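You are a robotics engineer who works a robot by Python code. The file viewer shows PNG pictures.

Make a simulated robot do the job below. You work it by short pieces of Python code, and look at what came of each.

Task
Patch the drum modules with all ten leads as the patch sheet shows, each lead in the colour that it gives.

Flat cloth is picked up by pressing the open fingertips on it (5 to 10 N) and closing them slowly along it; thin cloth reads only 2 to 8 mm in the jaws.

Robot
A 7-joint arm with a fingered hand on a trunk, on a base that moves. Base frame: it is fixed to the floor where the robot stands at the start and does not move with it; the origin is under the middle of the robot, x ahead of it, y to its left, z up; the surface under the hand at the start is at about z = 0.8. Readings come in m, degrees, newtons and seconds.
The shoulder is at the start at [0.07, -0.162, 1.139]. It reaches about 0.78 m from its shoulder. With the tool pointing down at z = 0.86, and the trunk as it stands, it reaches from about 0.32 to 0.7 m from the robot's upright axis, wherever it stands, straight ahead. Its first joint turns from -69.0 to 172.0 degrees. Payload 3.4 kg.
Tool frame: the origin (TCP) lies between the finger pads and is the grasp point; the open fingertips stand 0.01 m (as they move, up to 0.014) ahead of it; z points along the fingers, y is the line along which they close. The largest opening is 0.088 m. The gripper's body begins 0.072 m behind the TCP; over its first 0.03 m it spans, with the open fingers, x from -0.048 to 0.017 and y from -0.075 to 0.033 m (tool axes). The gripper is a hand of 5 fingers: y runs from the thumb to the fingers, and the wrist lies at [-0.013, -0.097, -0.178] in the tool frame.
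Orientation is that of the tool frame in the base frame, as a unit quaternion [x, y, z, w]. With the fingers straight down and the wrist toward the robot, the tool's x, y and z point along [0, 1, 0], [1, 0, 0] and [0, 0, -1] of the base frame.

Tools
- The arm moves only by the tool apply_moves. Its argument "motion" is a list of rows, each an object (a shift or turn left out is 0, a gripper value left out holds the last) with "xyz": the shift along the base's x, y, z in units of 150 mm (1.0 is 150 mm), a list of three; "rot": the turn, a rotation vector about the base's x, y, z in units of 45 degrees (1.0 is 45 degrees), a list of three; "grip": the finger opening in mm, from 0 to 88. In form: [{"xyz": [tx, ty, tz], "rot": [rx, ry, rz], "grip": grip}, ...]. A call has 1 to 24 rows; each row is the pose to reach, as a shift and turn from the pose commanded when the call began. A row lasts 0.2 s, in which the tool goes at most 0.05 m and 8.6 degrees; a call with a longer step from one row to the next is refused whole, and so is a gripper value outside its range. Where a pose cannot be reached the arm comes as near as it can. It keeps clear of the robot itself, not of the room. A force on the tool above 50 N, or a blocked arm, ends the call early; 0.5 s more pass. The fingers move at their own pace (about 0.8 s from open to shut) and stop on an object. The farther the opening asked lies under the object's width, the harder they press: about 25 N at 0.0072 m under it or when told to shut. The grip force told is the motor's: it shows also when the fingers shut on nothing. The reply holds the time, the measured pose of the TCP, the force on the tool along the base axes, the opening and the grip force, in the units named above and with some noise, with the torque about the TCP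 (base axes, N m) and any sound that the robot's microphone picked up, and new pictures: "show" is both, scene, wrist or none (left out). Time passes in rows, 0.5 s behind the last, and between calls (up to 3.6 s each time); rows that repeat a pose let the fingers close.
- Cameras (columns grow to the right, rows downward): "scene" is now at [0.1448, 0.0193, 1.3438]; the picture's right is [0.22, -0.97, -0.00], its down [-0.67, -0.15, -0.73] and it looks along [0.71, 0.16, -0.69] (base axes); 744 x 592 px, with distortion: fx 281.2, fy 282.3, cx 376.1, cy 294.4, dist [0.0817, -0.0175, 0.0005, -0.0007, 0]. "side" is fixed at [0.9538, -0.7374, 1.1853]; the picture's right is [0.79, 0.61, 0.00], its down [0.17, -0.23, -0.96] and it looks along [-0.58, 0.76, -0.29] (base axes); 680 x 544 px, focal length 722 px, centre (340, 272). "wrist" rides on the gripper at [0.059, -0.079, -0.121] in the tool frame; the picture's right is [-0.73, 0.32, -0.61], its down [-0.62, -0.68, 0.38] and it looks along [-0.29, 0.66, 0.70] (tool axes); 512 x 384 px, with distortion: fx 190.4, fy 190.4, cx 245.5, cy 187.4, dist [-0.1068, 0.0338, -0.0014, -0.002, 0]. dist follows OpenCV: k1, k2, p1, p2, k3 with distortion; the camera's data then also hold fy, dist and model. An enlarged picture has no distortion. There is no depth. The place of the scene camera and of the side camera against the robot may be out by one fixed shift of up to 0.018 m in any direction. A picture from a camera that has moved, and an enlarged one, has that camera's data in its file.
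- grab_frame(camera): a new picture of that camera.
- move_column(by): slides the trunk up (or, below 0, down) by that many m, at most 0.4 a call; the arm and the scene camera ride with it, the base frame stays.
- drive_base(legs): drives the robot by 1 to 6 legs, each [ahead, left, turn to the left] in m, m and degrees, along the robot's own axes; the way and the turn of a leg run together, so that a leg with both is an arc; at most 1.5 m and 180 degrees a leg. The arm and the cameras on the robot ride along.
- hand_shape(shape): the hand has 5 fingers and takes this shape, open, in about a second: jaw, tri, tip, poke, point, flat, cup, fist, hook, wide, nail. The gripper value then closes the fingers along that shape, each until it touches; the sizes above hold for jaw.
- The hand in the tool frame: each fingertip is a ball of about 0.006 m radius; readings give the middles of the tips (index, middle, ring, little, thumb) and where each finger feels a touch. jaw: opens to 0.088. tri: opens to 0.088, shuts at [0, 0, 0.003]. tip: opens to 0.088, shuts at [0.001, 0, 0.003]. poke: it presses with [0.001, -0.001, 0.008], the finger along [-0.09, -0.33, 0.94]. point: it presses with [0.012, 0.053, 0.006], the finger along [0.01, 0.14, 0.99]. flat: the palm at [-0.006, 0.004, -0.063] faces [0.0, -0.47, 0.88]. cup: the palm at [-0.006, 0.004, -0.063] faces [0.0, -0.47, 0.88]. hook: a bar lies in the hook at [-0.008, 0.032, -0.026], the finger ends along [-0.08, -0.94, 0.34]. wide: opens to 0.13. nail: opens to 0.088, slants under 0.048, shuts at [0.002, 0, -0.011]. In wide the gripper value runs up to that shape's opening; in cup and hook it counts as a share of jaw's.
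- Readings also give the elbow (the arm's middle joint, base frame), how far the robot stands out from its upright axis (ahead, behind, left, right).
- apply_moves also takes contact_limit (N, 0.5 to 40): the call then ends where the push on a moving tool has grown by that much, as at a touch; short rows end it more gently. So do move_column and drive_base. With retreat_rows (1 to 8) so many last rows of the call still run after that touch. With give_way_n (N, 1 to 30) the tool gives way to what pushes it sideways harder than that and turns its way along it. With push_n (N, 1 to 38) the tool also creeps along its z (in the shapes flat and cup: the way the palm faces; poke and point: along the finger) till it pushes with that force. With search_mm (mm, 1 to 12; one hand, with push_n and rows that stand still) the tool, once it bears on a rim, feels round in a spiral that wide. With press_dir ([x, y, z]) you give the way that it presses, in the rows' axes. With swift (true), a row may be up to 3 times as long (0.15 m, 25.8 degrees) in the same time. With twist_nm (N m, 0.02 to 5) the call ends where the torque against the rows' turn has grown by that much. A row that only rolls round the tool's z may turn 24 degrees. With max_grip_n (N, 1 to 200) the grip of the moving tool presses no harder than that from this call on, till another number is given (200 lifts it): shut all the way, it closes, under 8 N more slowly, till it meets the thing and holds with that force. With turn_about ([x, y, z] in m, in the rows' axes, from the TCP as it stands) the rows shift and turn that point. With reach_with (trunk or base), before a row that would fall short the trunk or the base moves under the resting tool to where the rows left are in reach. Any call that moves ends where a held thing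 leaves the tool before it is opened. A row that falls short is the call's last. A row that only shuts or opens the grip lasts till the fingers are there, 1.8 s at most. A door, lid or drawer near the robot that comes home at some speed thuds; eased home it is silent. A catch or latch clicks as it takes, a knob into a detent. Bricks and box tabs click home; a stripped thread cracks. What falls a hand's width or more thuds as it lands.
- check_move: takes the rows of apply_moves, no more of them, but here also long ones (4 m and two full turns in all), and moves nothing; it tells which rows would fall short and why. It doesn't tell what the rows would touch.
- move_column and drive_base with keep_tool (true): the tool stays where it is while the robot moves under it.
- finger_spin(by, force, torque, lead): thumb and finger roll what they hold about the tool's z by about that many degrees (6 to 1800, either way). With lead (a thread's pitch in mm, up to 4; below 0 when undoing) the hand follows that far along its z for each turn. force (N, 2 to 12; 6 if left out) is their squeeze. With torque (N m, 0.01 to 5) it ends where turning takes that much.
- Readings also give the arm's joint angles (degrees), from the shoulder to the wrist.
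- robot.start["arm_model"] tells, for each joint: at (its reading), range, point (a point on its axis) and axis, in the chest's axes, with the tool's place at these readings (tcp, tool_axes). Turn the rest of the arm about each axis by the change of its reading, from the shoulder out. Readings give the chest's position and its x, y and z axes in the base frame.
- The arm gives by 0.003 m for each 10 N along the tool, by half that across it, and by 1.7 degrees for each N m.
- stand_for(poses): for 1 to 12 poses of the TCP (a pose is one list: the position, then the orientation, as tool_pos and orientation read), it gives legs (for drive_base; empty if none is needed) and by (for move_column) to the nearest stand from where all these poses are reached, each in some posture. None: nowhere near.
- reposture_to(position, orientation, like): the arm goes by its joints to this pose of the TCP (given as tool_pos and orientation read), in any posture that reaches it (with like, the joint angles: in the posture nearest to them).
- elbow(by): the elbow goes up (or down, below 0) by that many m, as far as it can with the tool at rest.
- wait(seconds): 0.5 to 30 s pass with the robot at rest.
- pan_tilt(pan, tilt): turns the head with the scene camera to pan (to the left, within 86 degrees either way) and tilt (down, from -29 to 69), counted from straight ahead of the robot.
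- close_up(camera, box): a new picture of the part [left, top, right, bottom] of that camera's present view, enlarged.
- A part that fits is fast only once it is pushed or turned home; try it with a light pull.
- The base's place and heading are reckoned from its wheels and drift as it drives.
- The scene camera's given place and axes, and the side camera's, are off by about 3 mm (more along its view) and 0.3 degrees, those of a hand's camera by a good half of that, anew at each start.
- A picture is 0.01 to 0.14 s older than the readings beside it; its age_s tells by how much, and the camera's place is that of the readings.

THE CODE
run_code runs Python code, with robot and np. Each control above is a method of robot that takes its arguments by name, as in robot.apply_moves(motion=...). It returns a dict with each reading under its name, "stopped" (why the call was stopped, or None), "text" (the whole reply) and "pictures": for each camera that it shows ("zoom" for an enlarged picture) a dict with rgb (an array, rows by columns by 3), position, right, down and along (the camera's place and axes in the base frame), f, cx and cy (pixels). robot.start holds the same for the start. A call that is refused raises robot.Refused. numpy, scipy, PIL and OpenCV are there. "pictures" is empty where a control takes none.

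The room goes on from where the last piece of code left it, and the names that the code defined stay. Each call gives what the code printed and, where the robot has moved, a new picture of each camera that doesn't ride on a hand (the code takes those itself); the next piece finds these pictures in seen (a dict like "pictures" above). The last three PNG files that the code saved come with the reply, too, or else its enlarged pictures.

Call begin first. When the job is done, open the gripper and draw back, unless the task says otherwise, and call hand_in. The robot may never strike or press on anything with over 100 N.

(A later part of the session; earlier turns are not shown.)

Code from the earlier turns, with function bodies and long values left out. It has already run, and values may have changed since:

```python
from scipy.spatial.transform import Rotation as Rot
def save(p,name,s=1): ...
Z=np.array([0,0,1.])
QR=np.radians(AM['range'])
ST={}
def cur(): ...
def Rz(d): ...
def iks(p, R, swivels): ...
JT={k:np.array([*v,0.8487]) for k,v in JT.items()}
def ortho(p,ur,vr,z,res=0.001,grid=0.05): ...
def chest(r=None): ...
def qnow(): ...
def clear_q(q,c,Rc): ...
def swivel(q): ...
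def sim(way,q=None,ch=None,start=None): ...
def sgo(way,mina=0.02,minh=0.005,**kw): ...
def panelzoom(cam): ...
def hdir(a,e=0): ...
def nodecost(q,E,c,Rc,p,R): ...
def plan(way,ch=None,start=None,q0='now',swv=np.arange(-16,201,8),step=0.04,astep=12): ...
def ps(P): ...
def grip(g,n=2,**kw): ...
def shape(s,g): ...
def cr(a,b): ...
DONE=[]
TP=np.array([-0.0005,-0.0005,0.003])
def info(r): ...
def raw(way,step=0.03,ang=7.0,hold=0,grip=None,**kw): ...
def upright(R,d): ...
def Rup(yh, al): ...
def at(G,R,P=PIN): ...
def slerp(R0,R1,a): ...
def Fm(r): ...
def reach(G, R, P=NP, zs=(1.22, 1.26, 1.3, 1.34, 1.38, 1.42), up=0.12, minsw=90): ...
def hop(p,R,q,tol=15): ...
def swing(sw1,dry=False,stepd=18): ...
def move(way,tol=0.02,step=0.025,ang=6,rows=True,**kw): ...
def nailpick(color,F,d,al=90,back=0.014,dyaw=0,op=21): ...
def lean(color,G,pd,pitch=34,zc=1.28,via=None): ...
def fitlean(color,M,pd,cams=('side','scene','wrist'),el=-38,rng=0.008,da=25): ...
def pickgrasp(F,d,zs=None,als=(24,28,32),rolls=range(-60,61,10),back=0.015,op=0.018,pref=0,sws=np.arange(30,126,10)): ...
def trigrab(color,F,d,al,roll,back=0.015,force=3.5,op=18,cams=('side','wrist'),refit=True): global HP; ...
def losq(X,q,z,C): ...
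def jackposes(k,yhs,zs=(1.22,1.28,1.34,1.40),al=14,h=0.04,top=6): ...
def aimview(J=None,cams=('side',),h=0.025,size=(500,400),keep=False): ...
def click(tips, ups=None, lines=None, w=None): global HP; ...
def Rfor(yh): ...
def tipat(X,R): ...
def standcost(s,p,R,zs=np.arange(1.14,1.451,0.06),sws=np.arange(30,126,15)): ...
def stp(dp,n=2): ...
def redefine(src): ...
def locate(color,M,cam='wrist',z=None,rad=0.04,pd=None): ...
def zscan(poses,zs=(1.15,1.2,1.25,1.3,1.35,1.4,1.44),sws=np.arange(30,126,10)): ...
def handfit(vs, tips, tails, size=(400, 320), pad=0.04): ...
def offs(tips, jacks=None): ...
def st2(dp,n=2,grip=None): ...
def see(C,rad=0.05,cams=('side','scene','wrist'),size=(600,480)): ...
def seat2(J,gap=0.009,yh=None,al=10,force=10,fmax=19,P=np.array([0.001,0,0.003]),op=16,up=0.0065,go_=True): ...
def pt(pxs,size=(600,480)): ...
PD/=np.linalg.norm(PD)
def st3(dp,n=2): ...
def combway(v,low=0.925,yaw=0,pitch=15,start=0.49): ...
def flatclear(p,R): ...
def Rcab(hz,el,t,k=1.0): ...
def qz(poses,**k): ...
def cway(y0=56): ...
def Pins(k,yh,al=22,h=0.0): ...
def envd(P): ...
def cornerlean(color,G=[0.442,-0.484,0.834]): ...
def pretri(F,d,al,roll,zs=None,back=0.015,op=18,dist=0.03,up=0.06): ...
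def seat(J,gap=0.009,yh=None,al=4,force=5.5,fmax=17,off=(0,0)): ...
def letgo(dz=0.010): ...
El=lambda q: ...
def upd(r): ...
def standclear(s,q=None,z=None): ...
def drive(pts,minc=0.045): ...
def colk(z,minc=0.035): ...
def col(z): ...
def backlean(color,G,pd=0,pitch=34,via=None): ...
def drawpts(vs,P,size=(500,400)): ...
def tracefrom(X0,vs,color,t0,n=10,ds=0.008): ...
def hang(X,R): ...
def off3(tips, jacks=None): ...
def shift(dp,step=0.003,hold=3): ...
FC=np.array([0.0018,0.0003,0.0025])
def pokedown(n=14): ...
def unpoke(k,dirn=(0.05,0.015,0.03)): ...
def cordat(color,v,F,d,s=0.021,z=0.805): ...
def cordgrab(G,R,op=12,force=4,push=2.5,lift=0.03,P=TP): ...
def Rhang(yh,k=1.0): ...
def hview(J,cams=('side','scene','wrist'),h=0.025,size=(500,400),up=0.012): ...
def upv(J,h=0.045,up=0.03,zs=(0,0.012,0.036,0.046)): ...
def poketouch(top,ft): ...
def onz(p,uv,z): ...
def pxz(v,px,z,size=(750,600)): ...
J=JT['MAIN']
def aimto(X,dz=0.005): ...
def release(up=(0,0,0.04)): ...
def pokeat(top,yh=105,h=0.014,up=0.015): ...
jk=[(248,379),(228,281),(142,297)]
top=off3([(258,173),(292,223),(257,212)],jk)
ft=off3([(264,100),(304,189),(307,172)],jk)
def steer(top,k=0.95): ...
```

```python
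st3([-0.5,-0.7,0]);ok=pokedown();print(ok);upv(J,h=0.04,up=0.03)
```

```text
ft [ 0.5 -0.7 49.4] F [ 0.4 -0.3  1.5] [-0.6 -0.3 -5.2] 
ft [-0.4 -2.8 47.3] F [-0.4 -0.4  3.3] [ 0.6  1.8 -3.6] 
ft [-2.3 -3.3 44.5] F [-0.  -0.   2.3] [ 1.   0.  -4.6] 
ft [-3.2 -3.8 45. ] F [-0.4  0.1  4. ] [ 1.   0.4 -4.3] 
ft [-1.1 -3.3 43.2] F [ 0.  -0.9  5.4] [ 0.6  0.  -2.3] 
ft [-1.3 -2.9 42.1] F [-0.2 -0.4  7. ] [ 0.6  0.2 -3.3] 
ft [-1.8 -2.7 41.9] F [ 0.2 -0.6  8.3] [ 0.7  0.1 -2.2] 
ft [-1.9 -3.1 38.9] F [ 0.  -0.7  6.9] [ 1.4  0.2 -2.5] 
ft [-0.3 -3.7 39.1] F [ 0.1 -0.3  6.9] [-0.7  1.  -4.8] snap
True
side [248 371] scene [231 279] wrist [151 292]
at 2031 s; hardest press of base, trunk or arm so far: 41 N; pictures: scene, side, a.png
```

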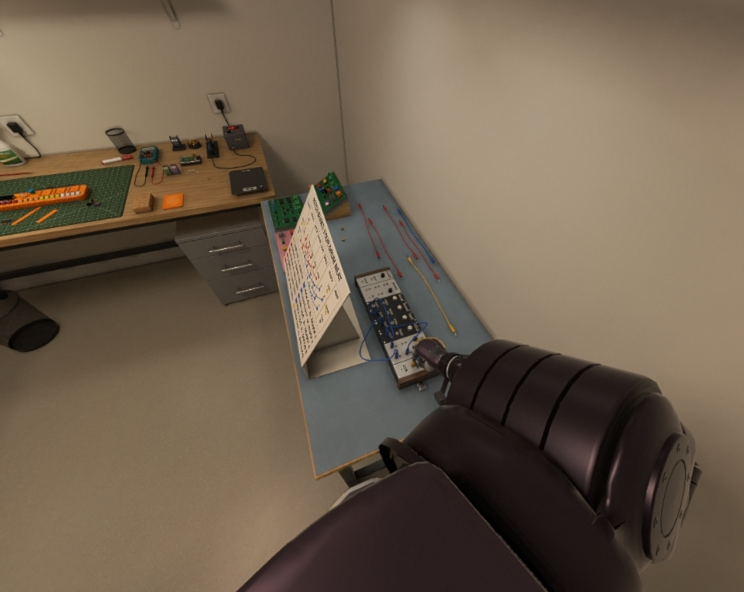

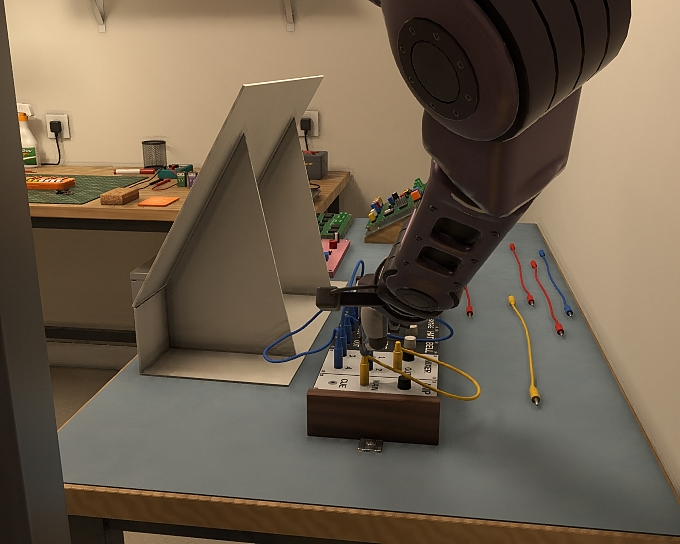

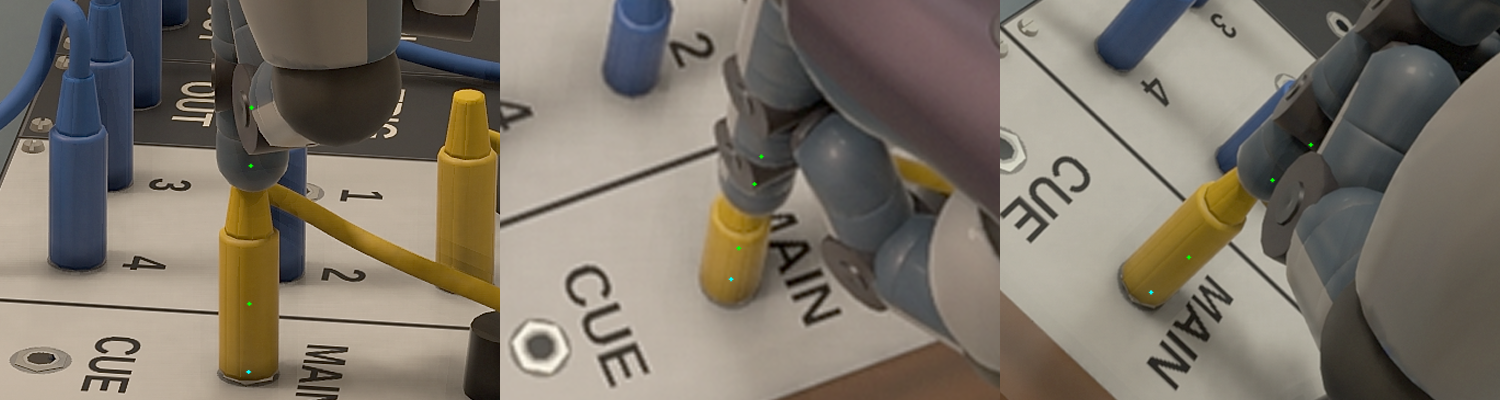

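```python
def home():
    for i in range(3):
        f=st3([0,0,-1.2])
        if f[2]>10: break
home();unpoke('MAIN',dirn=(0.03,-0.005,0.035));print(DONE)
z=panelzoom('scene');see([0.56,0.05,0.81],0.33,cams=('scene',),size=(1100,880))
```

```text
ft [-0.2 -2.  37.6] F [ 0.3 -0.2  7.1] [-0.5  0.2 -2.9] 
ft [-0.2 -3.4 37.6] F [ 0.1  0.6 10.3] [-0.7  1.  -4.2] 
t=2039 tcp [ 0.446  -0.4223  0.9889] F [0.4 0.5 0.2] w 0.0000 g 0.0 elb [ 0.559 -0.757  1.287] q [-58, 45, 19, 106, -19, -1, 74] 
['M4', 'H_O', 'M3', 'S_O', 'M2', 'B_O', 'M_O', 'MAIN']
at 2039 s; hardest press of base, trunk or arm so far: 41 N; pictures: scene, side, a.png
```

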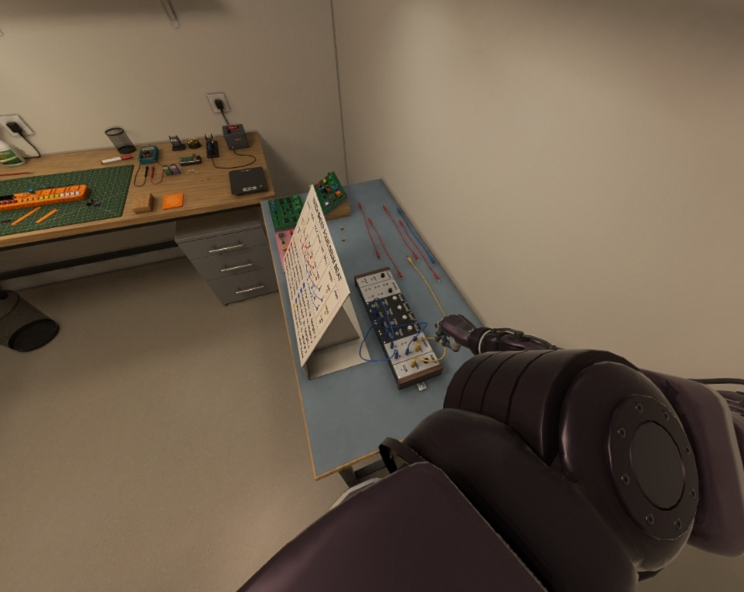

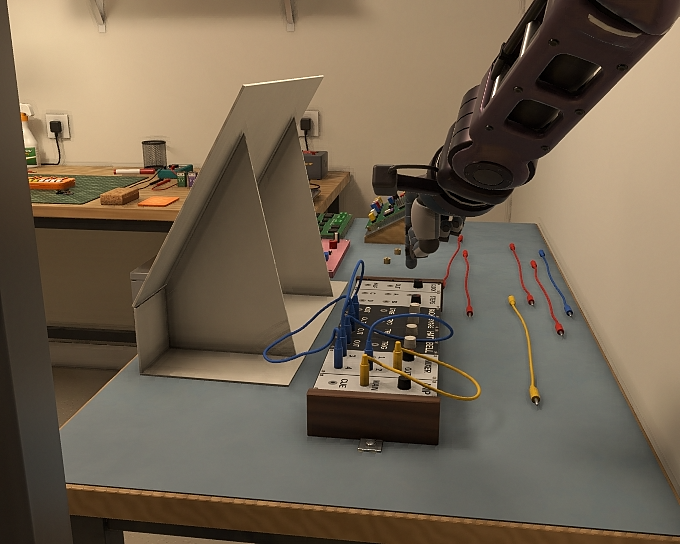

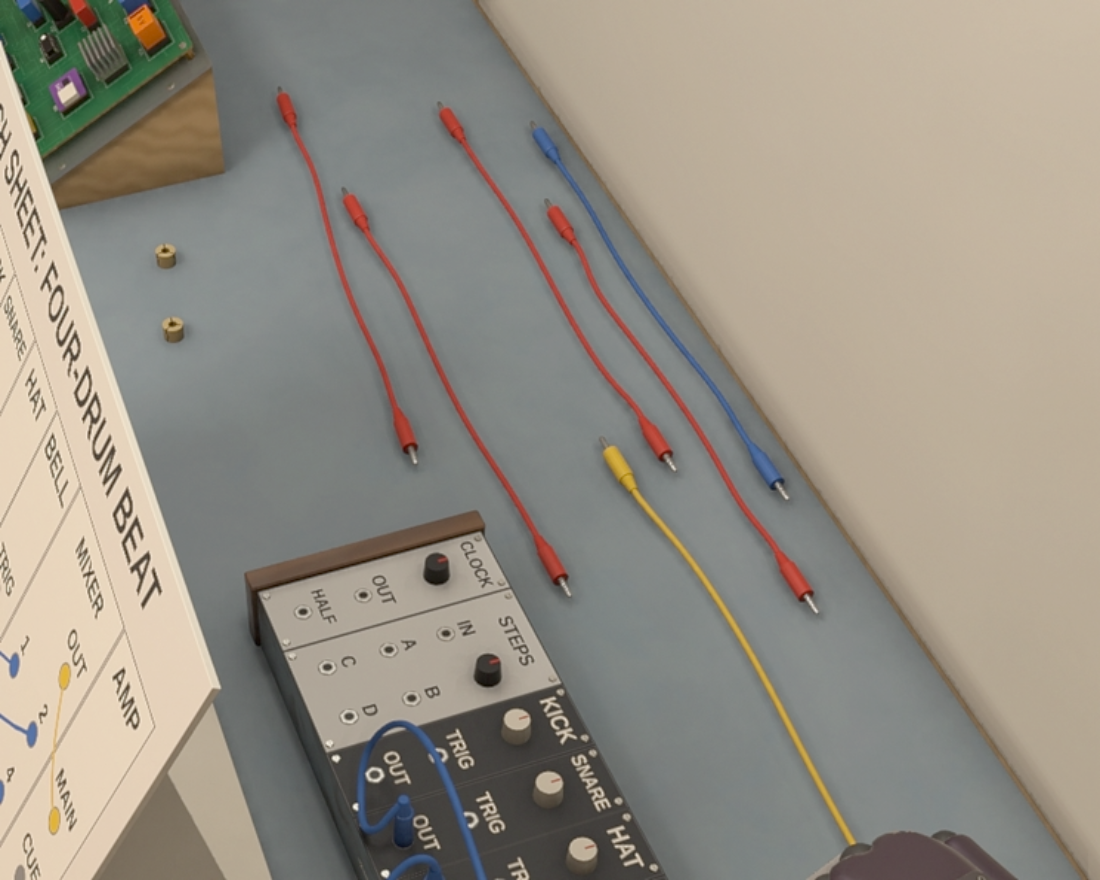

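```python
vS=ST['vs'][0]
O=ortho(vS,(0.44,0.71),(-0.40,0.50),0.806,0.0006,0);save(O,'a.png');print(O.shape)
Rp=upright(Rup(105,0),PD)
poses={'CLKhang':at(JT['CLK_OUT']+[0.01,0.02,0.055],Rup(105,0),TP),'CLKpoke':at(JT['CLK_OUT']+[0,0,0.04],Rp,FC),'Cpoke':at(JT['C']+[0,0,0.04],Rp,FC),'KOpoke':at(JT['K_O']+[0,0,0.04],Rp,FC),
 'red3_0':at([0.522,0.0,0.81],Rup(0,0),TP),'red3_150':at([0.522,0.0,0.81],Rup(150,0),TP),'red1_0':at([0.647,-0.055,0.81],Rup(10,0),TP),'y2far':at([0.58,-0.025,0.81],Rup(10,0),TP),'red2':at([0.62,0.07,0.81],Rup(20,0),TP)}
for s in [(0.208,-0.81,112),(0.30,-0.795,125),(0.40,-0.795,150),(0.42,-0.795,170),(0.33,-0.795,150),(0.27,-0.795,170)]:
    print(s,{k:tuple(round(float(x),2) for x in standcost(s,*P_,zs=np.arange(1.02,1.4,0.06),sws=np.arange(15,150,15))) for k,P_ in poses.items()})
print(robot.start['arm_model'].keys() if isinstance(robot.start['arm_model'],dict) else '')
```

```text
(450, 1500, 3)
(0.208, -0.81, 112) {'CLKhang': (0.12, 1.08, 90.0), 'CLKpoke': (0.0, 1.02, 75.0), 'Cpoke': (0.0, 1.02, 75.0), 'KOpoke': (0.0, 1.02, 120.0), 'red3_0': (99.0, 0.0, 0.0), 'red3_150': (99.0, 0.0, 0.0), 'red1_0': (99.0, 0.0, 0.0), 'y2far': (99.0, 0.0, 0.0), 'red2': (99.0, 0.0, 0.0)}
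(0.3, -0.795, 125) {'CLKhang': (0.0, 1.08, 90.0), 'CLKpoke': (0.0, 1.02, 135.0), 'Cpoke': (0.0, 1.08, 135.0), 'KOpoke': (0.0, 1.2, 45.0), 'red3_0': (99.0, 0.0, 0.0), 'red3_150': (99.0, 0.0, 0.0), 'red1_0': (99.0, 0.0, 0.0), 'y2far': (99.0, 0.0, 0.0), 'red2': (99.0, 0.0, 0.0)}
(0.4, -0.795, 150) {'CLKhang': (0.0, 1.02, 105.0), 'CLKpoke': (0.0, 1.14, 45.0), 'Cpoke': (0.0, 1.14, 135.0), 'KOpoke': (0.0, 1.26, 15.0), 'red3_0': (99.0, 0.0, 0.0), 'red3_150': (99.0, 0.0, 0.0), 'red1_0': (0.35, 1.02, 135.0), 'y2far': (99.0, 0.0, 0.0), 'red2': (99.0, 0.0, 0.0)}
(0.42, -0.795, 170) {'CLKhang': (0.0, 1.02, 105.0), 'CLKpoke': (0.0, 1.2, 45.0), 'Cpoke': (0.0, 1.2, 45.0), 'KOpoke': (0.0, 1.38, 60.0), 'red3_0': (99.0, 0.0, 0.0), 'red3_150': (99.0, 0.0, 0.0), 'red1_0': (0.61, 1.02, 135.0), 'y2far': (99.0, 0.0, 0.0), 'red2': (99.0, 0.0, 0.0)}
(0.33, -0.795, 150) {'CLKhang': (0.0, 1.02, 105.0), 'CLKpoke': (0.0, 1.02, 120.0), 'Cpoke': (0.0, 1.08, 135.0), 'KOpoke': (0.0, 1.2, 45.0), 'red3_0': (99.0, 0.0, 0.0), 'red3_150': (99.0, 0.0, 0.0), 'red1_0': (99.0, 0.0, 0.0), 'y2far': (99.0, 0.0, 0.0), 'red2': (99.0, 0.0, 0.0)}
(0.27, -0.795, 170) {'CLKhang': (0.0, 1.14, 135.0), 'CLKpoke': (0.0, 1.2, 30.0), 'Cpoke': (0.0, 1.2, 45.0), 'KOpoke': (0.0, 1.32, 15.0), 'red3_0': (99.0, 0.0, 0.0), 'red3_150': (99.0, 0.0, 0.0), 'red1_0': (99.0, 0.0, 0.0), 'y2far': (99.0, 0.0, 0.0), 'red2': (99.0, 0.0, 0.0)}
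dict_keys(['at', 'range', 'point', 'axis', 'slides', 'tcp', 'tool_axes'])
at 2039 s; hardest press of base, trunk or arm so far: 41 N; pictures: a.png
```

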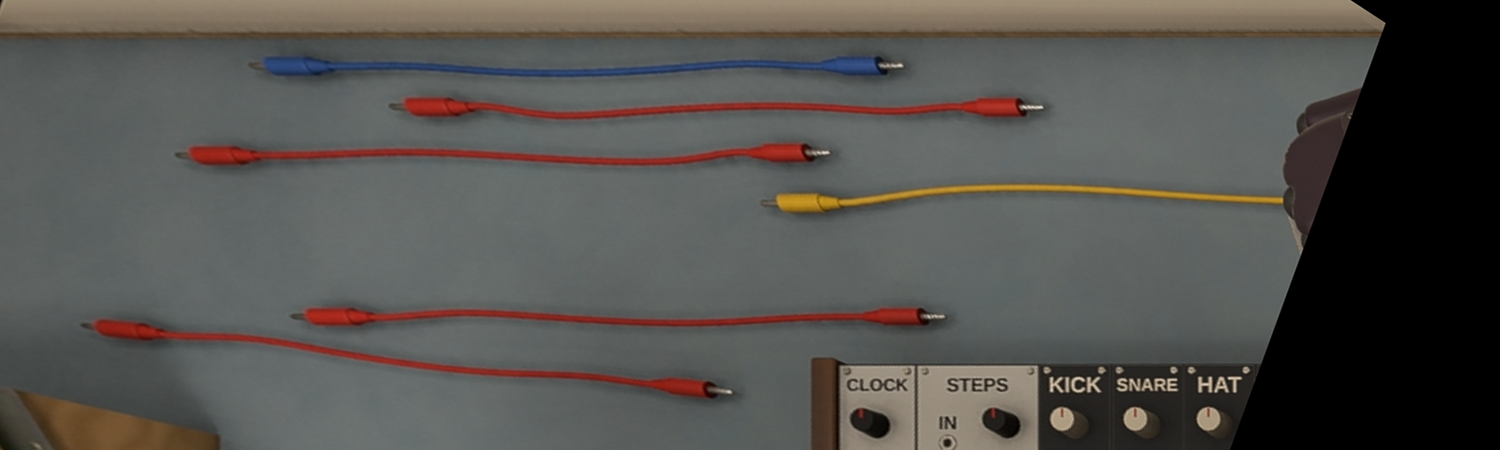

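```python
p,R=ST['cmd'];sgo([(p+[0.03,0.0,0.02],R)],step=0.012)
r=shape('flat',30);print(np.array(r['fingertips']).round(4))
print(robot.start['arm_model']['slides'], np.degrees(QR).round())
p,R=cur();see(p+R@[0,0.02,-0.05],0.1,size=(500,400))
```

```text
t=2040 tcp [ 0.4744 -0.4218  1.0095] F [ 0.3 -0.2 -0.3] w 0.0000 g 0.0 elb [ 0.57  -0.761  1.308] q [-64, 46, 25, 106, -17, 3, 75] 
[[ 0.009   0.0789 -0.0174]
 [-0.0093  0.089  -0.0167]
 [-0.0269  0.082  -0.0198]
 [-0.0464  0.063  -0.0305]
 [ 0.0341  0.0467 -0.0393]]
[False, False, False, False, False, False, False] [[ -66.  170.]
 [ -23.  147.]
 [-147.  147.]
 [   2.  144.]
 [-164.  164.]
 [ -81.   81.]
 [-172.  172.]]
at 2047 s; hardest press of base, trunk or arm so far: 41 N; pictures: scene, side, a.png
```

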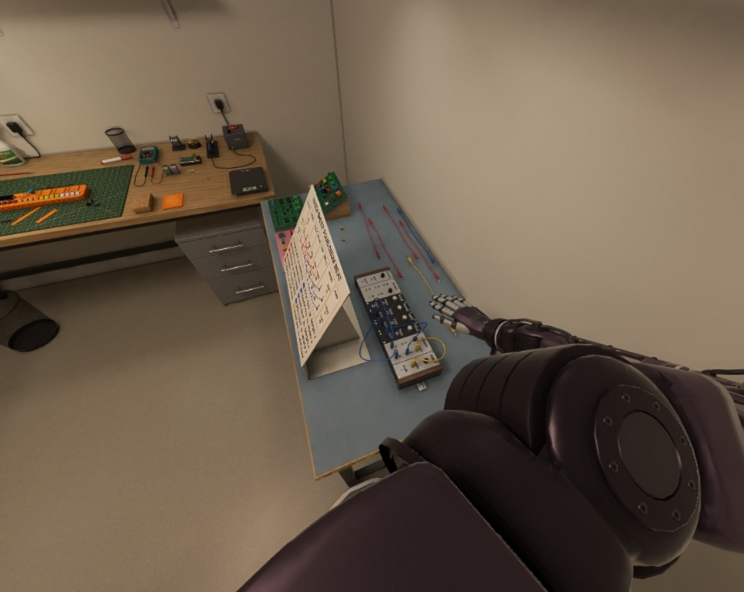

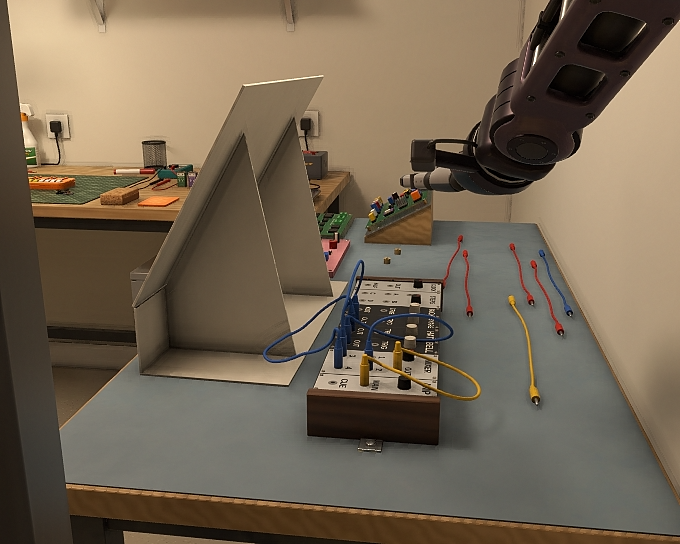

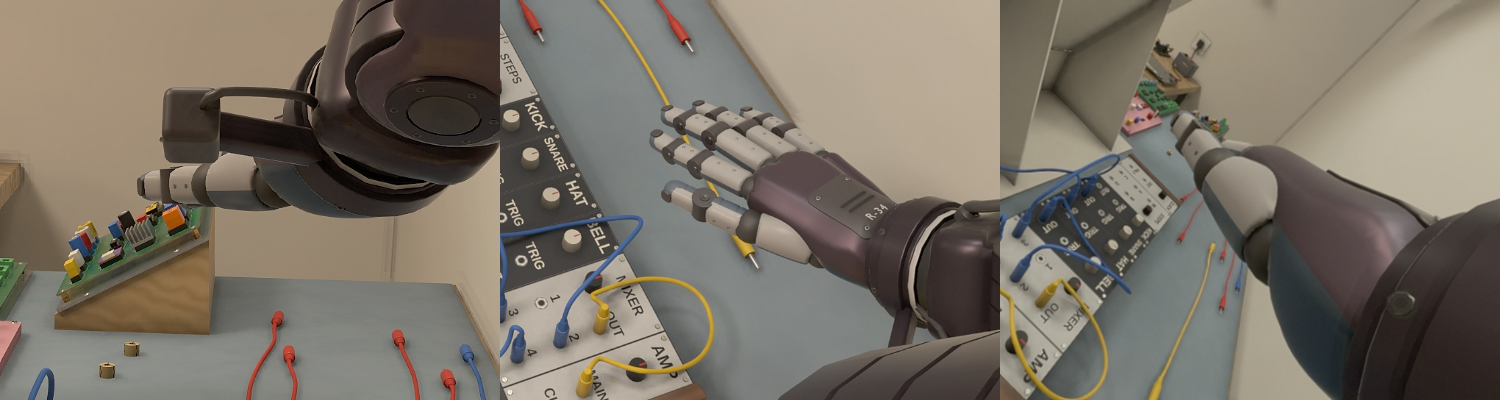

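```python
FG=np.array([0.0,0.076,-0.021])   # groove between index and middle, flat hand
JG=np.array([-0.002,0.05,0.003])  # same for the open jaw
def Rt(yh,t):
    # hand with y heading yh, pitched forward (fingers side up) by t
    R=Rup(yh,0);return Rot.from_rotvec(np.radians(t)*cr(hdir(yh),Z)).as_matrix()@R
print(Rt(90,10).round(2))
poses={'r4flat':at([0.478,0.09,0.813],Rt(90,-5),FG),'r2jaw':at([0.618,0.06,0.81],Rt(88,0),JG),'r2flat':at([0.618,0.03,0.813],Rt(88,-5),FG),'b1jaw':at([0.66,0.01,0.81],Rt(70,0),JG),
 'pin0':at([0.58,-0.15,0.81],Rup(5,0),TP),'pin160':at([0.55,-0.2,0.81],Rup(160,0),TP),'right':at([0.58,-0.46,0.85],Rup(10,0),TP),'CLKh':poses['CLKhang'],'Cp':poses['Cpoke'],'M1h':at(JT['M1']+[0.01,0.02,0.055],Rup(105,0),TP),'Ch':at(JT['C']+[0.01,0.02,0.055],Rup(105,0),TP)}
for s in [(0.27,-0.795,130),(0.30,-0.795,125),(0.27,-0.795,150),(0.33,-0.795,140),(0.35,-0.795,155)]:
    print(s,' '.join('%s %.1f/%.2f/%d'%(k,*standcost(s,*P_,zs=np.arange(1.02,1.45,0.07),sws=np.arange(15,150,15))) for k,P_ in poses.items()))
```

```text
[[-1.    0.    0.  ]
 [ 0.    0.98  0.17]
 [ 0.    0.17 -0.98]]
(0.27, -0.795, 130) r4flat 99.0/0.00/0 r2jaw 99.0/0.00/0 r2flat 99.0/0.00/0 b1jaw 99.0/0.00/0 pin0 0.0/1.23/135 pin160 1.6/1.23/135 right 0.2/1.44/90 CLKh 0.0/1.02/120 Cp 0.0/1.02/120 M1h 0.0/1.37/60 Ch 0.0/1.02/105
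(0.3, -0.795, 125) r4flat 99.0/0.00/0 r2jaw 99.0/0.00/0 r2flat 0.8/1.02/105 b1jaw 0.4/1.02/60 pin0 0.1/1.23/135 pin160 1.9/1.23/135 right 0.5/1.44/75 CLKh 0.0/1.09/90 Cp 0.0/1.09/135 M1h 0.0/1.37/45 Ch 0.0/1.02/120
(0.27, -0.795, 150) r4flat 99.0/0.00/0 r2jaw 99.0/0.00/0 r2flat 99.0/0.00/0 b1jaw 99.0/0.00/0 pin0 0.0/1.23/135 pin160 1.7/1.09/135 right 0.3/1.44/120 CLKh 0.0/1.02/105 Cp 0.0/1.09/120 M1h 0.1/1.44/90 Ch 0.0/1.02/105
(0.33, -0.795, 140) r4flat 0.5/1.02/90 r2jaw 99.0/0.00/0 r2flat 0.6/1.02/135 b1jaw 0.3/1.09/15 pin0 0.0/1.30/135 pin160 1.9/1.23/135 right 0.6/1.44/90 CLKh 0.0/1.02/105 Cp 0.0/1.09/135 M1h 0.0/1.44/60 Ch 0.0/1.02/105
(0.35, -0.795, 155) r4flat 0.3/1.02/90 r2jaw 99.0/0.00/0 r2flat 0.5/1.02/135 b1jaw 0.3/1.09/15 pin0 0.0/1.30/135 pin160 2.0/1.09/135 right 0.8/1.44/120 CLKh 0.0/1.02/105 Cp 0.0/1.09/135 M1h 0.1/1.44/90 Ch 0.0/1.02/105
at 2047 s; hardest press of base, trunk or arm so far: 41 N; pictures: none, as the robot has not moved
```

```python
SHP={}
for s_,g in [('cup',88),('hook',88),('hook',60),('wide',130),('point',30),('jaw',88)]:
    if ST['r']['shape']!=s_: upd(robot.hand_shape(shape=s_))
    r=grip(g,2);SHP[s_,g]=np.array(r['fingertips']);print(s_,g,(SHP[s_,g]*1e3).round().astype(int).tolist())
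    if s_=='hook' and g==88: p,R=cur();see(p+R@[0,0.02,-0.05],0.1,size=(500,400))
```

```text
cup 88 [[16, 82, -22], [-8, 90, -17], [-31, 82, -22], [-54, 64, -33], [46, 34, -30]]
hook 88 [[7, 28, -14], [-8, 31, -9], [-24, 26, -13], [-39, 18, -26], [41, 41, -35]]
hook 60 [[6, 15, -22], [-9, 16, -17], [-23, 12, -22], [-38, 7, -34], [42, 40, -37]]
wide 130 [[5, 71, -12], [-9, 72, -11], [-22, 71, -15], [-38, 64, -30], [0, -71, -13]]
point 30 [[12, 53, 0], [-8, -6, -48], [-20, -8, -53], [-32, -8, -56], [14, 26, -22]]
jaw 88 [[5, 50, 2], [-9, 50, 4], [-23, 49, 0], [-36, 48, -15], [0, -50, 1]]
at 2062 s; hardest press of base, trunk or arm so far: 41 N; pictures: scene, side, a.png
```

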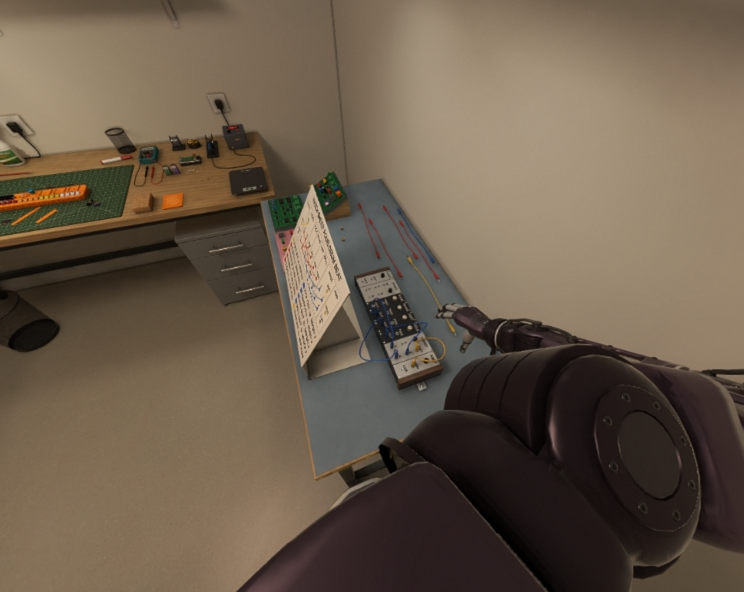

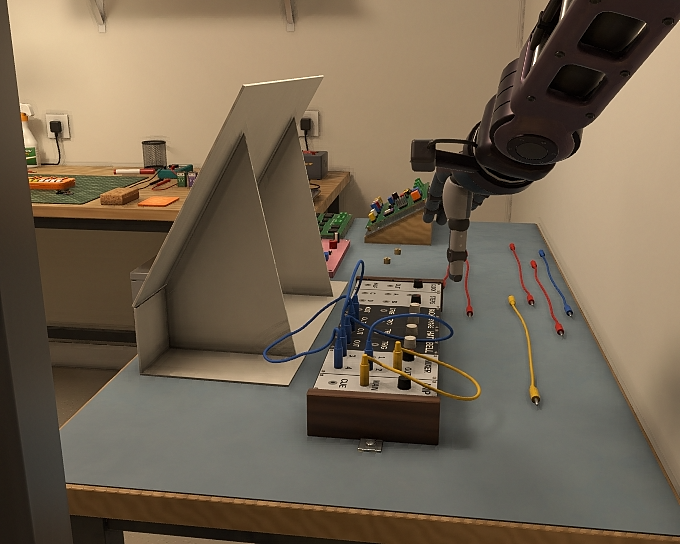

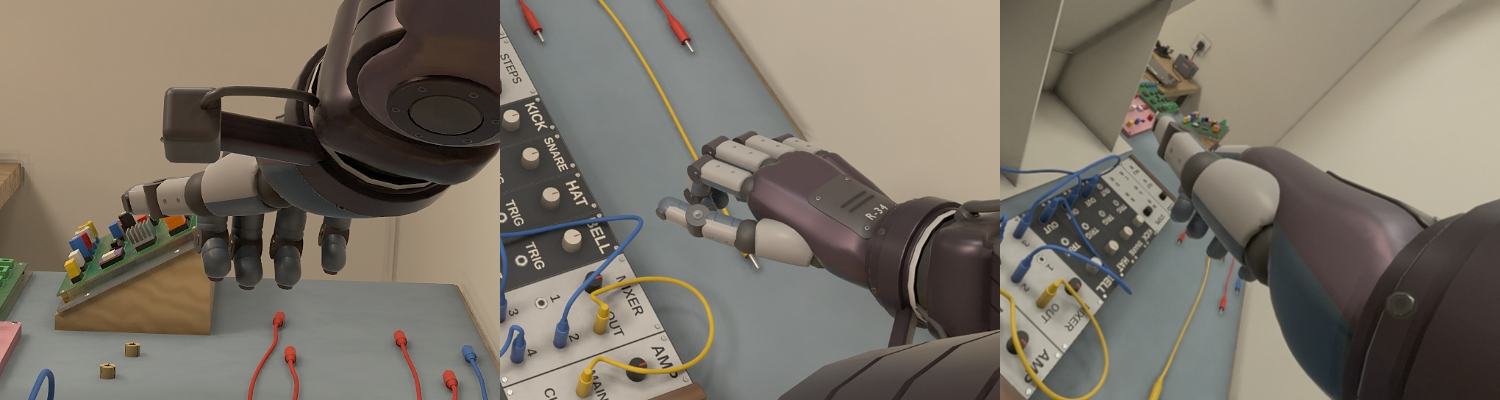

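```python
WG=np.array([-0.002,0.0715,-0.0115])
def swtab(s,z,p,R,sws=np.arange(15,166,15)):
    c=np.array([s[0],s[1],z]);Rc=Rz(s[2]);out=[]
    for sw in sws:
        S=iks(Rc.T@(p-c),Rc.T@R,[sw])
        if not S: out.append('  --  ');continue
        n=min((nodecost(q,E,c,Rc,p,R) for _,q,E in S),key=lambda n:n[0]);out.append('%3d/%2d'%(n[1]*1e3,min(n[4],99)))
    return ' '.join(out)
print(' '*28,'  '.join('%5d'%s for s in np.arange(15,166,15)))
for s in [(0.167,-0.81,112),(0.26,-0.80,131),(0.35,-0.795,150)]:
    for z,pp in [(1.42,(0.53,-0.3,0.97)),(1.25,(0.53,-0.2,0.95)),(1.1,(0.53,-0.15,0.93))]:
        print(s,z,swtab(s,z,np.array(pp),Rt(95,0)))
s=(0.35,-0.795,150)
for nm,X,yh in [('r4',(0.478,0.125),103),('r2',(0.618,0.062),85),('r3',(0.52,-0.008),92),('r1',(0.646,-0.066),85),('end',(0.55,-0.2),90),('end1',(0.646,-0.2),85)]:
    for z in (1.0,1.1,1.2): print(nm,z,swtab(s,z,*at([*X,0.81],Rt(yh,-2),WG)))
print(swivel(qnow()))
```

```text
15     30     45     60     75     90    105    120    135    150    165
(0.167, -0.81, 112) 1.42 126/13 122/19 118/26 114/35 111/42  91/39  80/38  77/43  83/63  98/ 8   --  
(0.167, -0.81, 112) 1.25   --   117/ 5 114/12 111/20  94/29  84/38  83/48  90/13 106/21 113/18 116/14
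(0.167, -0.81, 112) 1.1   --     --   113/ 2 111/10 105/18 101/27 105/19 111/30 114/23 116/23 120/16
(0.26, -0.8, 131) 1.42 125/10 120/17 114/24 101/29  67/21  42/13  26/ 6   --     --     --    71/23
(0.26, -0.8, 131) 1.25   --     --    91/ 6  60/15  37/20  24/22  22/29  31/36  51/37  80/35 111/31
(0.26, -0.8, 131) 1.1   --     --     --    53/ 4  38/15  33/26  39/36  55/32  79/27 111/12 115/17
(0.35, -0.795, 150) 1.42 123/10 117/16 111/23  73/24  36/15   8/ 6   --     --     --     --     --  
(0.35, -0.795, 150) 1.25   --     --    62/ 3  27/12   1/ 5 -12/ 8 -14/12  -3/17  18/21  50/25  91/16
(0.35, -0.795, 150) 1.1   --     --     --    17/ 1   0/12  -5/17   1/16  19/16  47/15  83/14 113/12
r4 1.0   --     --     --     --     --     --     --     --     --     --     --  
r4 1.1   --     --     --     --     --     --     --     --     --     --     --  
r4 1.2   --     --     --     --     --     --     --     --     --     --     --  
r2 1.0   --     --     --     --     --     --     --     --     --     --     --  
r2 1.1   --     --     --     --     --     --     --     --     --     --     --  
r2 1.2   --     --     --     --     --     --     --     --     --     --     --  
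r3 1.0   --     --     --    50/ 6  42/15  37/25  41/32  55/31  78/30 107/27 117/19
r3 1.1  -7/ 1  17/ 5  52/11  72/18  56/24  48/24  50/27  60/34  79/40 105/41 120/39
r3 1.2  75/19  87/22 102/27 102/32  88/34  80/27  80/20  86/14  99/ 8 118/ 4   --  
r1 1.0   --     --     --    12/ 7  -1/16  -6/16  -2/17   9/18  20/19  24/15  28/22
r1 1.1   --    27/ 4  23/11  21/17  13/14   3/16   2/20   9/23  20/27  23/20  26/34
r1 1.2  33/17  30/21  27/26  24/28  22/19  21/16  20/ 9  21/ 2   --     --     --  
end 1.0   --     --     --     --     --     --     --     --    15/ 0  53/ 2  98/ 4
end 1.1   --     --     --    21/ 7  -7/ 2   --   -31/ 0 -24/ 6  -4/11  25/16  65/12
end 1.2  53/ 0  76/ 6  92/13  51/21  17/11  -5/ 1 -18/ 2 -17/ 8  -5/ 6  18/ 7  51/13
end1 1.0   --     --     --   -11/ 0   --     --     --     --     --    21/ 0  25/ 4
end1 1.1   --     --    23/ 1  13/11 -11/ 0   --     --   -30/ 0 -17/ 5   4/11  21/17
end1 1.2  36/ 2  31/ 8  26/16  22/19  12/ 9  -8/ 0   --   -25/ 4 -19/ 6  -3/ 2  19/ 0
109.72561995069186
at 2062 s; hardest press of base, trunk or arm so far: 41 N; pictures: none, as the robot has not moved
```

```python
print(' '*8,'  '.join('%5d'%s for s in np.arange(30,181,15)))
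for s in [(0.30,-0.79,145),(0.32,-0.79,160)]:
  print(s)
  for nm,X,yh in [('r4',(0.478,0.088),92),('r4e',(0.54,-0.04),95),('r2',(0.618,0.03),82),('r2e',(0.62,-0.1),82),('r3',(0.52,-0.04),100),('r3e',(0.54,-0.2),95)]:
    for z in (1.0,1.1,1.2): print('%4s'%nm,z,swtab(s,z,*at([*X,0.813],Rt(yh,3),FG),sws=np.arange(30,181,15)))
```

```text
30     45     60     75     90    105    120    135    150    165    180
(0.3, -0.79, 145)
  r4 1.0   6/15  18/19  33/23  51/29  70/29  73/29  75/29  77/29  78/ 7  79/18  79/16
  r4 1.1  72/13  73/13  73/13  74/13  76/13  77/13  78/13  78/13  79/13   --     --  
  r4 1.2   --     --     --     --     --     --     --     --     --     --     --  
 r4e 1.0   --     5/ 4  40/13  41/22  34/23  37/25  50/25  71/26  94/24  98/25 103/23
 r4e 1.1   1/10  40/17  76/25  58/18  47/23  46/25  54/27  70/32  93/26  97/39 101/38
 r4e 1.2  72/26  93/32  95/36  90/29  79/21  76/14  79/ 7  90/ 1   --     --     --  
  r2 1.0   4/11  22/16  42/21  60/28  60/34  60/37  61/37  62/31  64/ 8  67/25  69/37
  r2 1.1  65/25  66/25  64/25  63/25  63/24  63/16  63/ 6   --    65/ 0  67/25  69/ 1
  r2 1.2   --     --     --     --     --     --     --     --     --     --     --  
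 r2e 1.0   --    -7/ 1  30/ 9  18/10  10/11  12/12  24/14  45/15  57/17  61/19  66/20
 r2e 1.1  24/ 7  50/14  55/18  34/ 7  21/11  17/15  23/20  37/24  55/29  59/33  63/27
 r2e 1.2  65/24  61/29  58/27  55/19  47/10  40/ 7  40/ 1   --     --     --    62/10
  r3 1.0   --     5/ 4  40/13  43/22  36/24  39/25  52/26  74/26  98/26 103/25 107/23
  r3 1.1   0/ 9  38/16  77/25  59/19  49/23  48/24  56/27  73/33  97/39 101/40 106/38
  r3 1.2  72/25  92/31  98/37  92/29  81/22  78/15  82/ 9  93/ 2   --   102/ 3   --  
 r3e 1.0   --     --    28/ 5   --     --     --     --    35/ 1  66/ 4  95/ 7 100/10
 r3e 1.1   --    41/ 6  61/15  31/ 3   --     --     3/ 5  15/11  39/17  71/23  95/28
 r3e 1.2  68/13  85/21  91/22  58/12  32/ 3  16/ 1  11/ 5  17/ 1   --    60/ 0  93/11
(0.32, -0.79, 160)
  r4 1.0  14/16  24/20  38/24  53/26  70/26  72/26  74/26  76/24  77/12  77/23  78/26
  r4 1.1   --     --     --     --     --     --     --     --     --     --     --  
  r4 1.2   --     --     --     --     --     --     --     --     --     --     --  
 r4e 1.0   --     2/ 5  36/ 7  63/ 7  57/ 7  59/ 8  71/10  90/13  96/16 100/19 105/23
 r4e 1.1   0/10  33/17  69/14  80/ 5  70/ 8  68/11  75/15  90/20  96/17  99/15 103/17
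 r4e 1.2  79/27  95/32  98/24  96/17  95/10  94/10  94/ 2   --     --     --     --  
  r2 1.0   8/14  24/18  41/23  58/24  63/25  63/25  64/27  65/23  67/16  69/20  71/16
  r2 1.1  70/13  69/13  68/13  68/13  68/13  68/13  68/ 5   --     --     --     --  
  r2 1.2   --     --     --     --     --     --     --     --     --     --     --  
 r2e 1.0   --    -1/ 3  34/ 2   --     --     --     --    56/ 2  59/ 6  63/11  67/16
 r2e 1.1  26/ 8  56/15  57/11  55/ 1   --     --    46/ 3  55/ 9  57/13  61/ 9  65/ 7
 r2e 1.2  67/25  64/28  61/20  58/12  57/ 4  56/ 2  56/ 8   --     --     --     --  
  r3 1.0   --     0/ 5  34/ 7  65/ 7  58/ 8  61/ 9  73/11  93/14 101/17 105/20 106/23
  r3 1.1  -1/ 9  31/17  68/14  82/ 6  72/ 8  70/12  77/16  92/20 100/17 103/16 107/19
  r3 1.2  79/25  94/31  97/25 100/17  99/10  98/10  99/ 1   --     --     --     --  
 r3e 1.0   --     --    34/ 3   --     --     --     --     --     --     --   102/ 6
 r3e 1.1   --    43/ 7  83/12  56/ 1   --     --     --     --    58/ 2  87/ 9  97/ 8
 r3e 1.2  66/13  82/21  96/20  82/10  57/ 0   --     --    38/ 0   --     --     --  
at 2062 s; hardest press of base, trunk or arm so far: 41 N; pictures: none, as the robot has not moved
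```

```python
shape('flat',30)
def stat(): 
    c,Rc=chest();print('z %.3f sw %.0f clear'%(c[2],swivel(qnow())),np.round(clear_q(qnow(),c,Rc),3),np.degrees(qnow()).round().astype(int).tolist(),cur()[0].round(3))
move([(np.array([0.53,-0.31,0.98]),Rt(100,0))]);stat()
colk(1.32);stat()
move([(np.array([0.53,-0.22,0.96]),Rt(100,0))]);stat()
colk(1.2);stat()
move([(np.array([0.53,-0.15,0.95]),Rt(100,0))]);stat()
colk(1.10);stat()
```

```text
Traceback (most recent call last):
  File "code379", line 4, in <module>
    move([(np.array([0.53,-0.31,0.98]),Rt(100,0))]);stat()
    ~~~~^^^^^^^^^^^^^^^^^^^^^^^^^^^^^^^^^^^^^^^^^^^
  File "code169", line 7, in move
    if not P['ok'] or P['jump']>50 or P['marg']<5: raise RuntimeError('no plan %s | sim %s'%(ps(P),s))
                                                   ^^^^^^^^^^^^^^^^^^^^^^^^^^^^^^^^^^^^^^^^^^^^^^^^^^^
RuntimeError: no plan {'ok': True, 'cost': 9.0, 'arm': 0.06, 'hand': 0.093, 'self': 0.146, 'marg': 4, 'jump': 55, 'q0': array([-62.,  55.,  22., 101.,  38.,  -2.,  27.]), 'q1': array([-33.,  71.,  -3.,  81.,  73., -15.,   6.])} | sim {'q': array([-10.,  83., -42.,  81.,   8.,  -2.,  87.]), 'arm': 0.056, 'hand': 0.104, 'marg': 3, 'err': 0.0, 'jump': 42, 'sw': 133}
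at 2068 s; hardest press of base, trunk or arm so far: 41 N; pictures: scene, side
```

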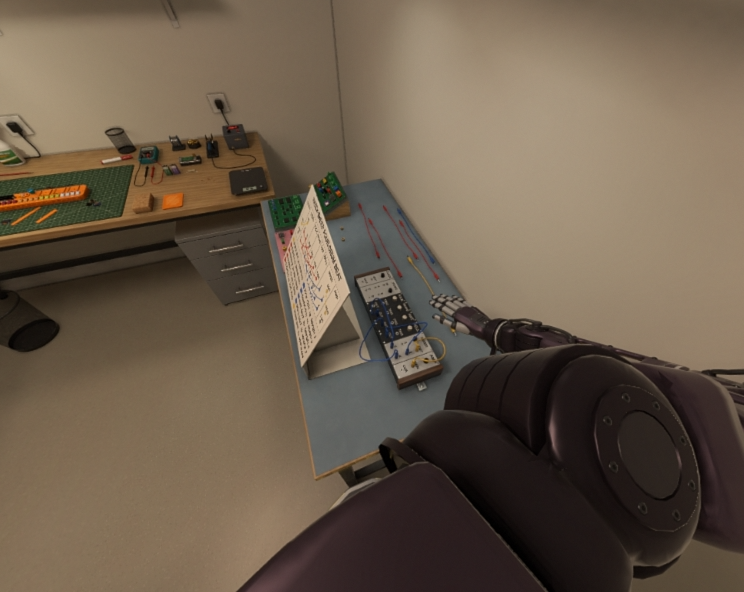

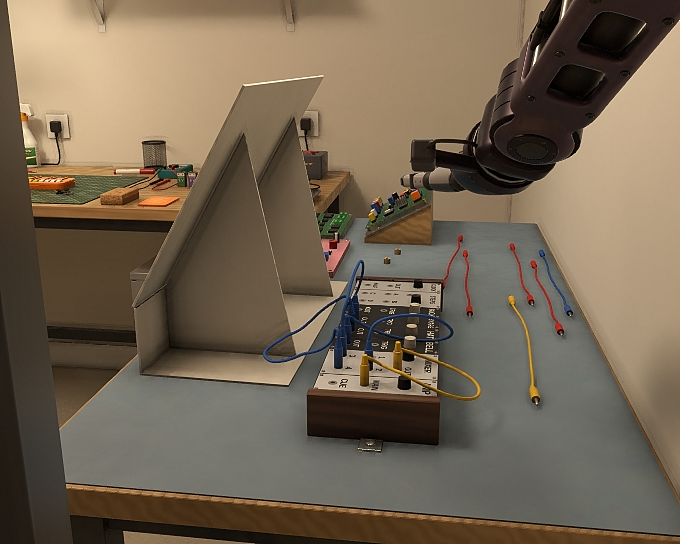

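```python
way=[(np.array([0.48,-0.36,0.99]),Rt(95,-8)),(np.array([0.52,-0.30,0.98]),Rt(90,-10))];print(sim(way))
sgo(way,step=0.02,ang=5,quiet=True);stat()
colk(1.32);stat()
way=[(np.array([0.53,-0.22,0.96]),Rt(90,-8))];print(sim(way));sgo(way,step=0.02,quiet=True);stat()
colk(1.2);stat()
way=[(np.array([0.53,-0.15,0.95]),Rt(90,-4))];print(sim(way));sgo(way,step=0.02,quiet=True);stat()
colk(1.10);stat()
```

```text
{'q': array([-66., 110.,   3.,  82., -41.,  -7., 172.]), 'arm': 0.052, 'hand': 0.14, 'marg': 0, 'err': 0.1068, 'jump': 39, 'sw': 152}
Traceback (most recent call last):
  File "code380", line 2, in <module>
    sgo(way,step=0.02,ang=5,quiet=True);stat()
    ~~~^^^^^^^^^^^^^^^^^^^^^^^^^^^^^^^^
  File "code24", line 5, in sgo
    raise RuntimeError('unsafe path %s'%s)
RuntimeError: unsafe path {'q': array([-66., 110.,   3.,  82., -41.,  -7., 172.]), 'arm': 0.052, 'hand': 0.14, 'marg': 0, 'err': 0.1068, 'jump': 39, 'sw': 152}
at 2068 s; hardest press of base, trunk or arm so far: 41 N; pictures: none, as the robot has not moved
```

```python
p,R=cur();print(p,R.round(2),np.degrees(qnow()).round())
for Rm,nm in [(R,'same'),(Rt(90,10),'90,10'),(Rt(90,0),'90,0'),(Rt(80,0),'80,0'),(Rt(75,10),'75,10')]:
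    way=[(np.array([0.46,-0.36,0.99]),slerp(R,Rm,0.5)),(np.array([0.50,-0.28,0.98]),Rm)];print(nm,sim(way),'\n   ',ps(plan(way,swv=np.arange(24,170,8))))
```

```text
[ 0.4742 -0.4218  1.0093] [[-0.96 -0.23 -0.17]
 [-0.27  0.92  0.29]
 [ 0.09  0.32 -0.94]] [-64.  46.  25. 106. -17.   3.  75.]
same {'q': array([-26.,  62.,  -3.,  73., -12.,  11.,  81.]), 'arm': 0.073, 'hand': 0.108, 'marg': 6, 'err': 0.0, 'jump': 9, 'sw': 103} 
    {'ok': True, 'cost': 8.0, 'arm': 0.078, 'hand': 0.088, 'self': 0.132, 'marg': 10, 'jump': 51, 'q0': array([-56.,  48.,  21., 101., -68.,   3., 127.]), 'q1': array([-23.,  45.,  20.,  73., -79.,  26., 125.])}
90,10 {'q': array([-24.,  69., -13.,  86.,   3., -18.,  81.]), 'arm': 0.069, 'hand': 0.145, 'marg': 6, 'err': 0.0, 'jump': 12, 'sw': 109} 
    {'ok': True, 'cost': 2.8, 'arm': 0.076, 'hand': 0.134, 'self': 0.133, 'marg': 9, 'jump': 31, 'q0': array([-57.,  49.,  21., 105.,  15.,  -7.,  46.]), 'q1': array([-27.,  61.,  -0.,  86.,  22., -20.,  51.])}
90,0 {'q': array([ -4.,  78., -38.,  83.,  32., -19.,  65.]), 'arm': 0.061, 'hand': 0.145, 'marg': 4, 'err': 0.0, 'jump': 22, 'sw': 118} 
    {'ok': True, 'cost': 3.3, 'arm': 0.062, 'hand': 0.134, 'self': 0.148, 'marg': 6, 'jump': 18, 'q0': array([-60.,  56.,  18., 105., -15.,  -8.,  82.]), 'q1': array([-13.,  74., -25.,  83.,  37., -21.,  54.])}
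80,0 {'q': array([-11.,  74., -26.,  86.,  27., -30.,  72.]), 'arm': 0.063, 'hand': 0.148, 'marg': 5, 'err': 0.0, 'jump': 17, 'sw': 110} 
    {'ok': True, 'cost': 3.1, 'arm': 0.063, 'hand': 0.139, 'self': 0.148, 'marg': 6, 'jump': 15, 'q0': array([-60.,  56.,  18., 106., -17., -11.,  86.]), 'q1': array([-16.,  70., -17.,  86.,  30., -32.,  64.])}
75,10 {'q': array([-23.,  62.,  -6.,  91.,   5., -36.,  80.]), 'arm': 0.073, 'hand': 0.149, 'marg': 6, 'err': 0.0, 'jump': 10, 'sw': 96} 
    {'ok': True, 'cost': 1.7, 'arm': 0.077, 'hand': 0.142, 'self': 0.133, 'marg': 9, 'jump': 13, 'q0': array([-57.,  49.,  20., 106.,  -4., -10.,  66.]), 'q1': array([-22.,  46.,  11.,  91.,  14., -39.,  50.])}
at 2068 s; hardest press of base, trunk or arm so far: 41 N; pictures: none, as the robot has not moved
```

```python
Rm=Rt(85,8)
way=[(np.array([0.46,-0.36,0.99]),slerp(R,Rm,0.5)),(np.array([0.50,-0.28,0.98]),Rm)]
sgo(way,step=0.02,ang=5,quiet=True);stat()
colk(1.32);stat()
way=[(np.array([0.52,-0.21,0.96]),Rm)];print(sim(way));sgo(way,step=0.02,quiet=True);stat()
colk(1.2);stat()
way=[(np.array([0.52,-0.14,0.95]),Rt(88,4))];print(sim(way));sgo(way,step=0.02,quiet=True);stat()
colk(1.10);stat()
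```

```text
z 1.420 sw 109 clear [0.08  0.153] [-22, 70, -16, 88, 9, -25, 81] [ 0.5   -0.279  0.979]
z 1.322 sw 110 clear [0.056 0.153] [-66, 78, 33, 104, 24, -31, 74] [ 0.501 -0.281  0.979]
{'q': array([-66., 111.,   2.,  82., -25., -17., 159.]), 'arm': 0.065, 'hand': 0.132, 'marg': 0, 'err': 0.0008, 'jump': 59, 'sw': 153}
Traceback (most recent call last):
  File "code382", line 5, in <module>
    way=[(np.array([0.52,-0.21,0.96]),Rm)];print(sim(way));sgo(way,step=0.02,quiet=True);stat()
                                                           ~~~^^^^^^^^^^^^^^^^^^^^^^^^^^
  File "code24", line 5, in sgo
    raise RuntimeError('unsafe path %s'%s)
RuntimeError: unsafe path {'q': array([-66., 111.,   2.,  82., -25., -17., 159.]), 'arm': 0.065, 'hand': 0.132, 'marg': 0, 'err': 0.0008, 'jump': 59, 'sw': 153}
at 2073 s; hardest press of base, trunk or arm so far: 41 N; pictures: scene, side
```

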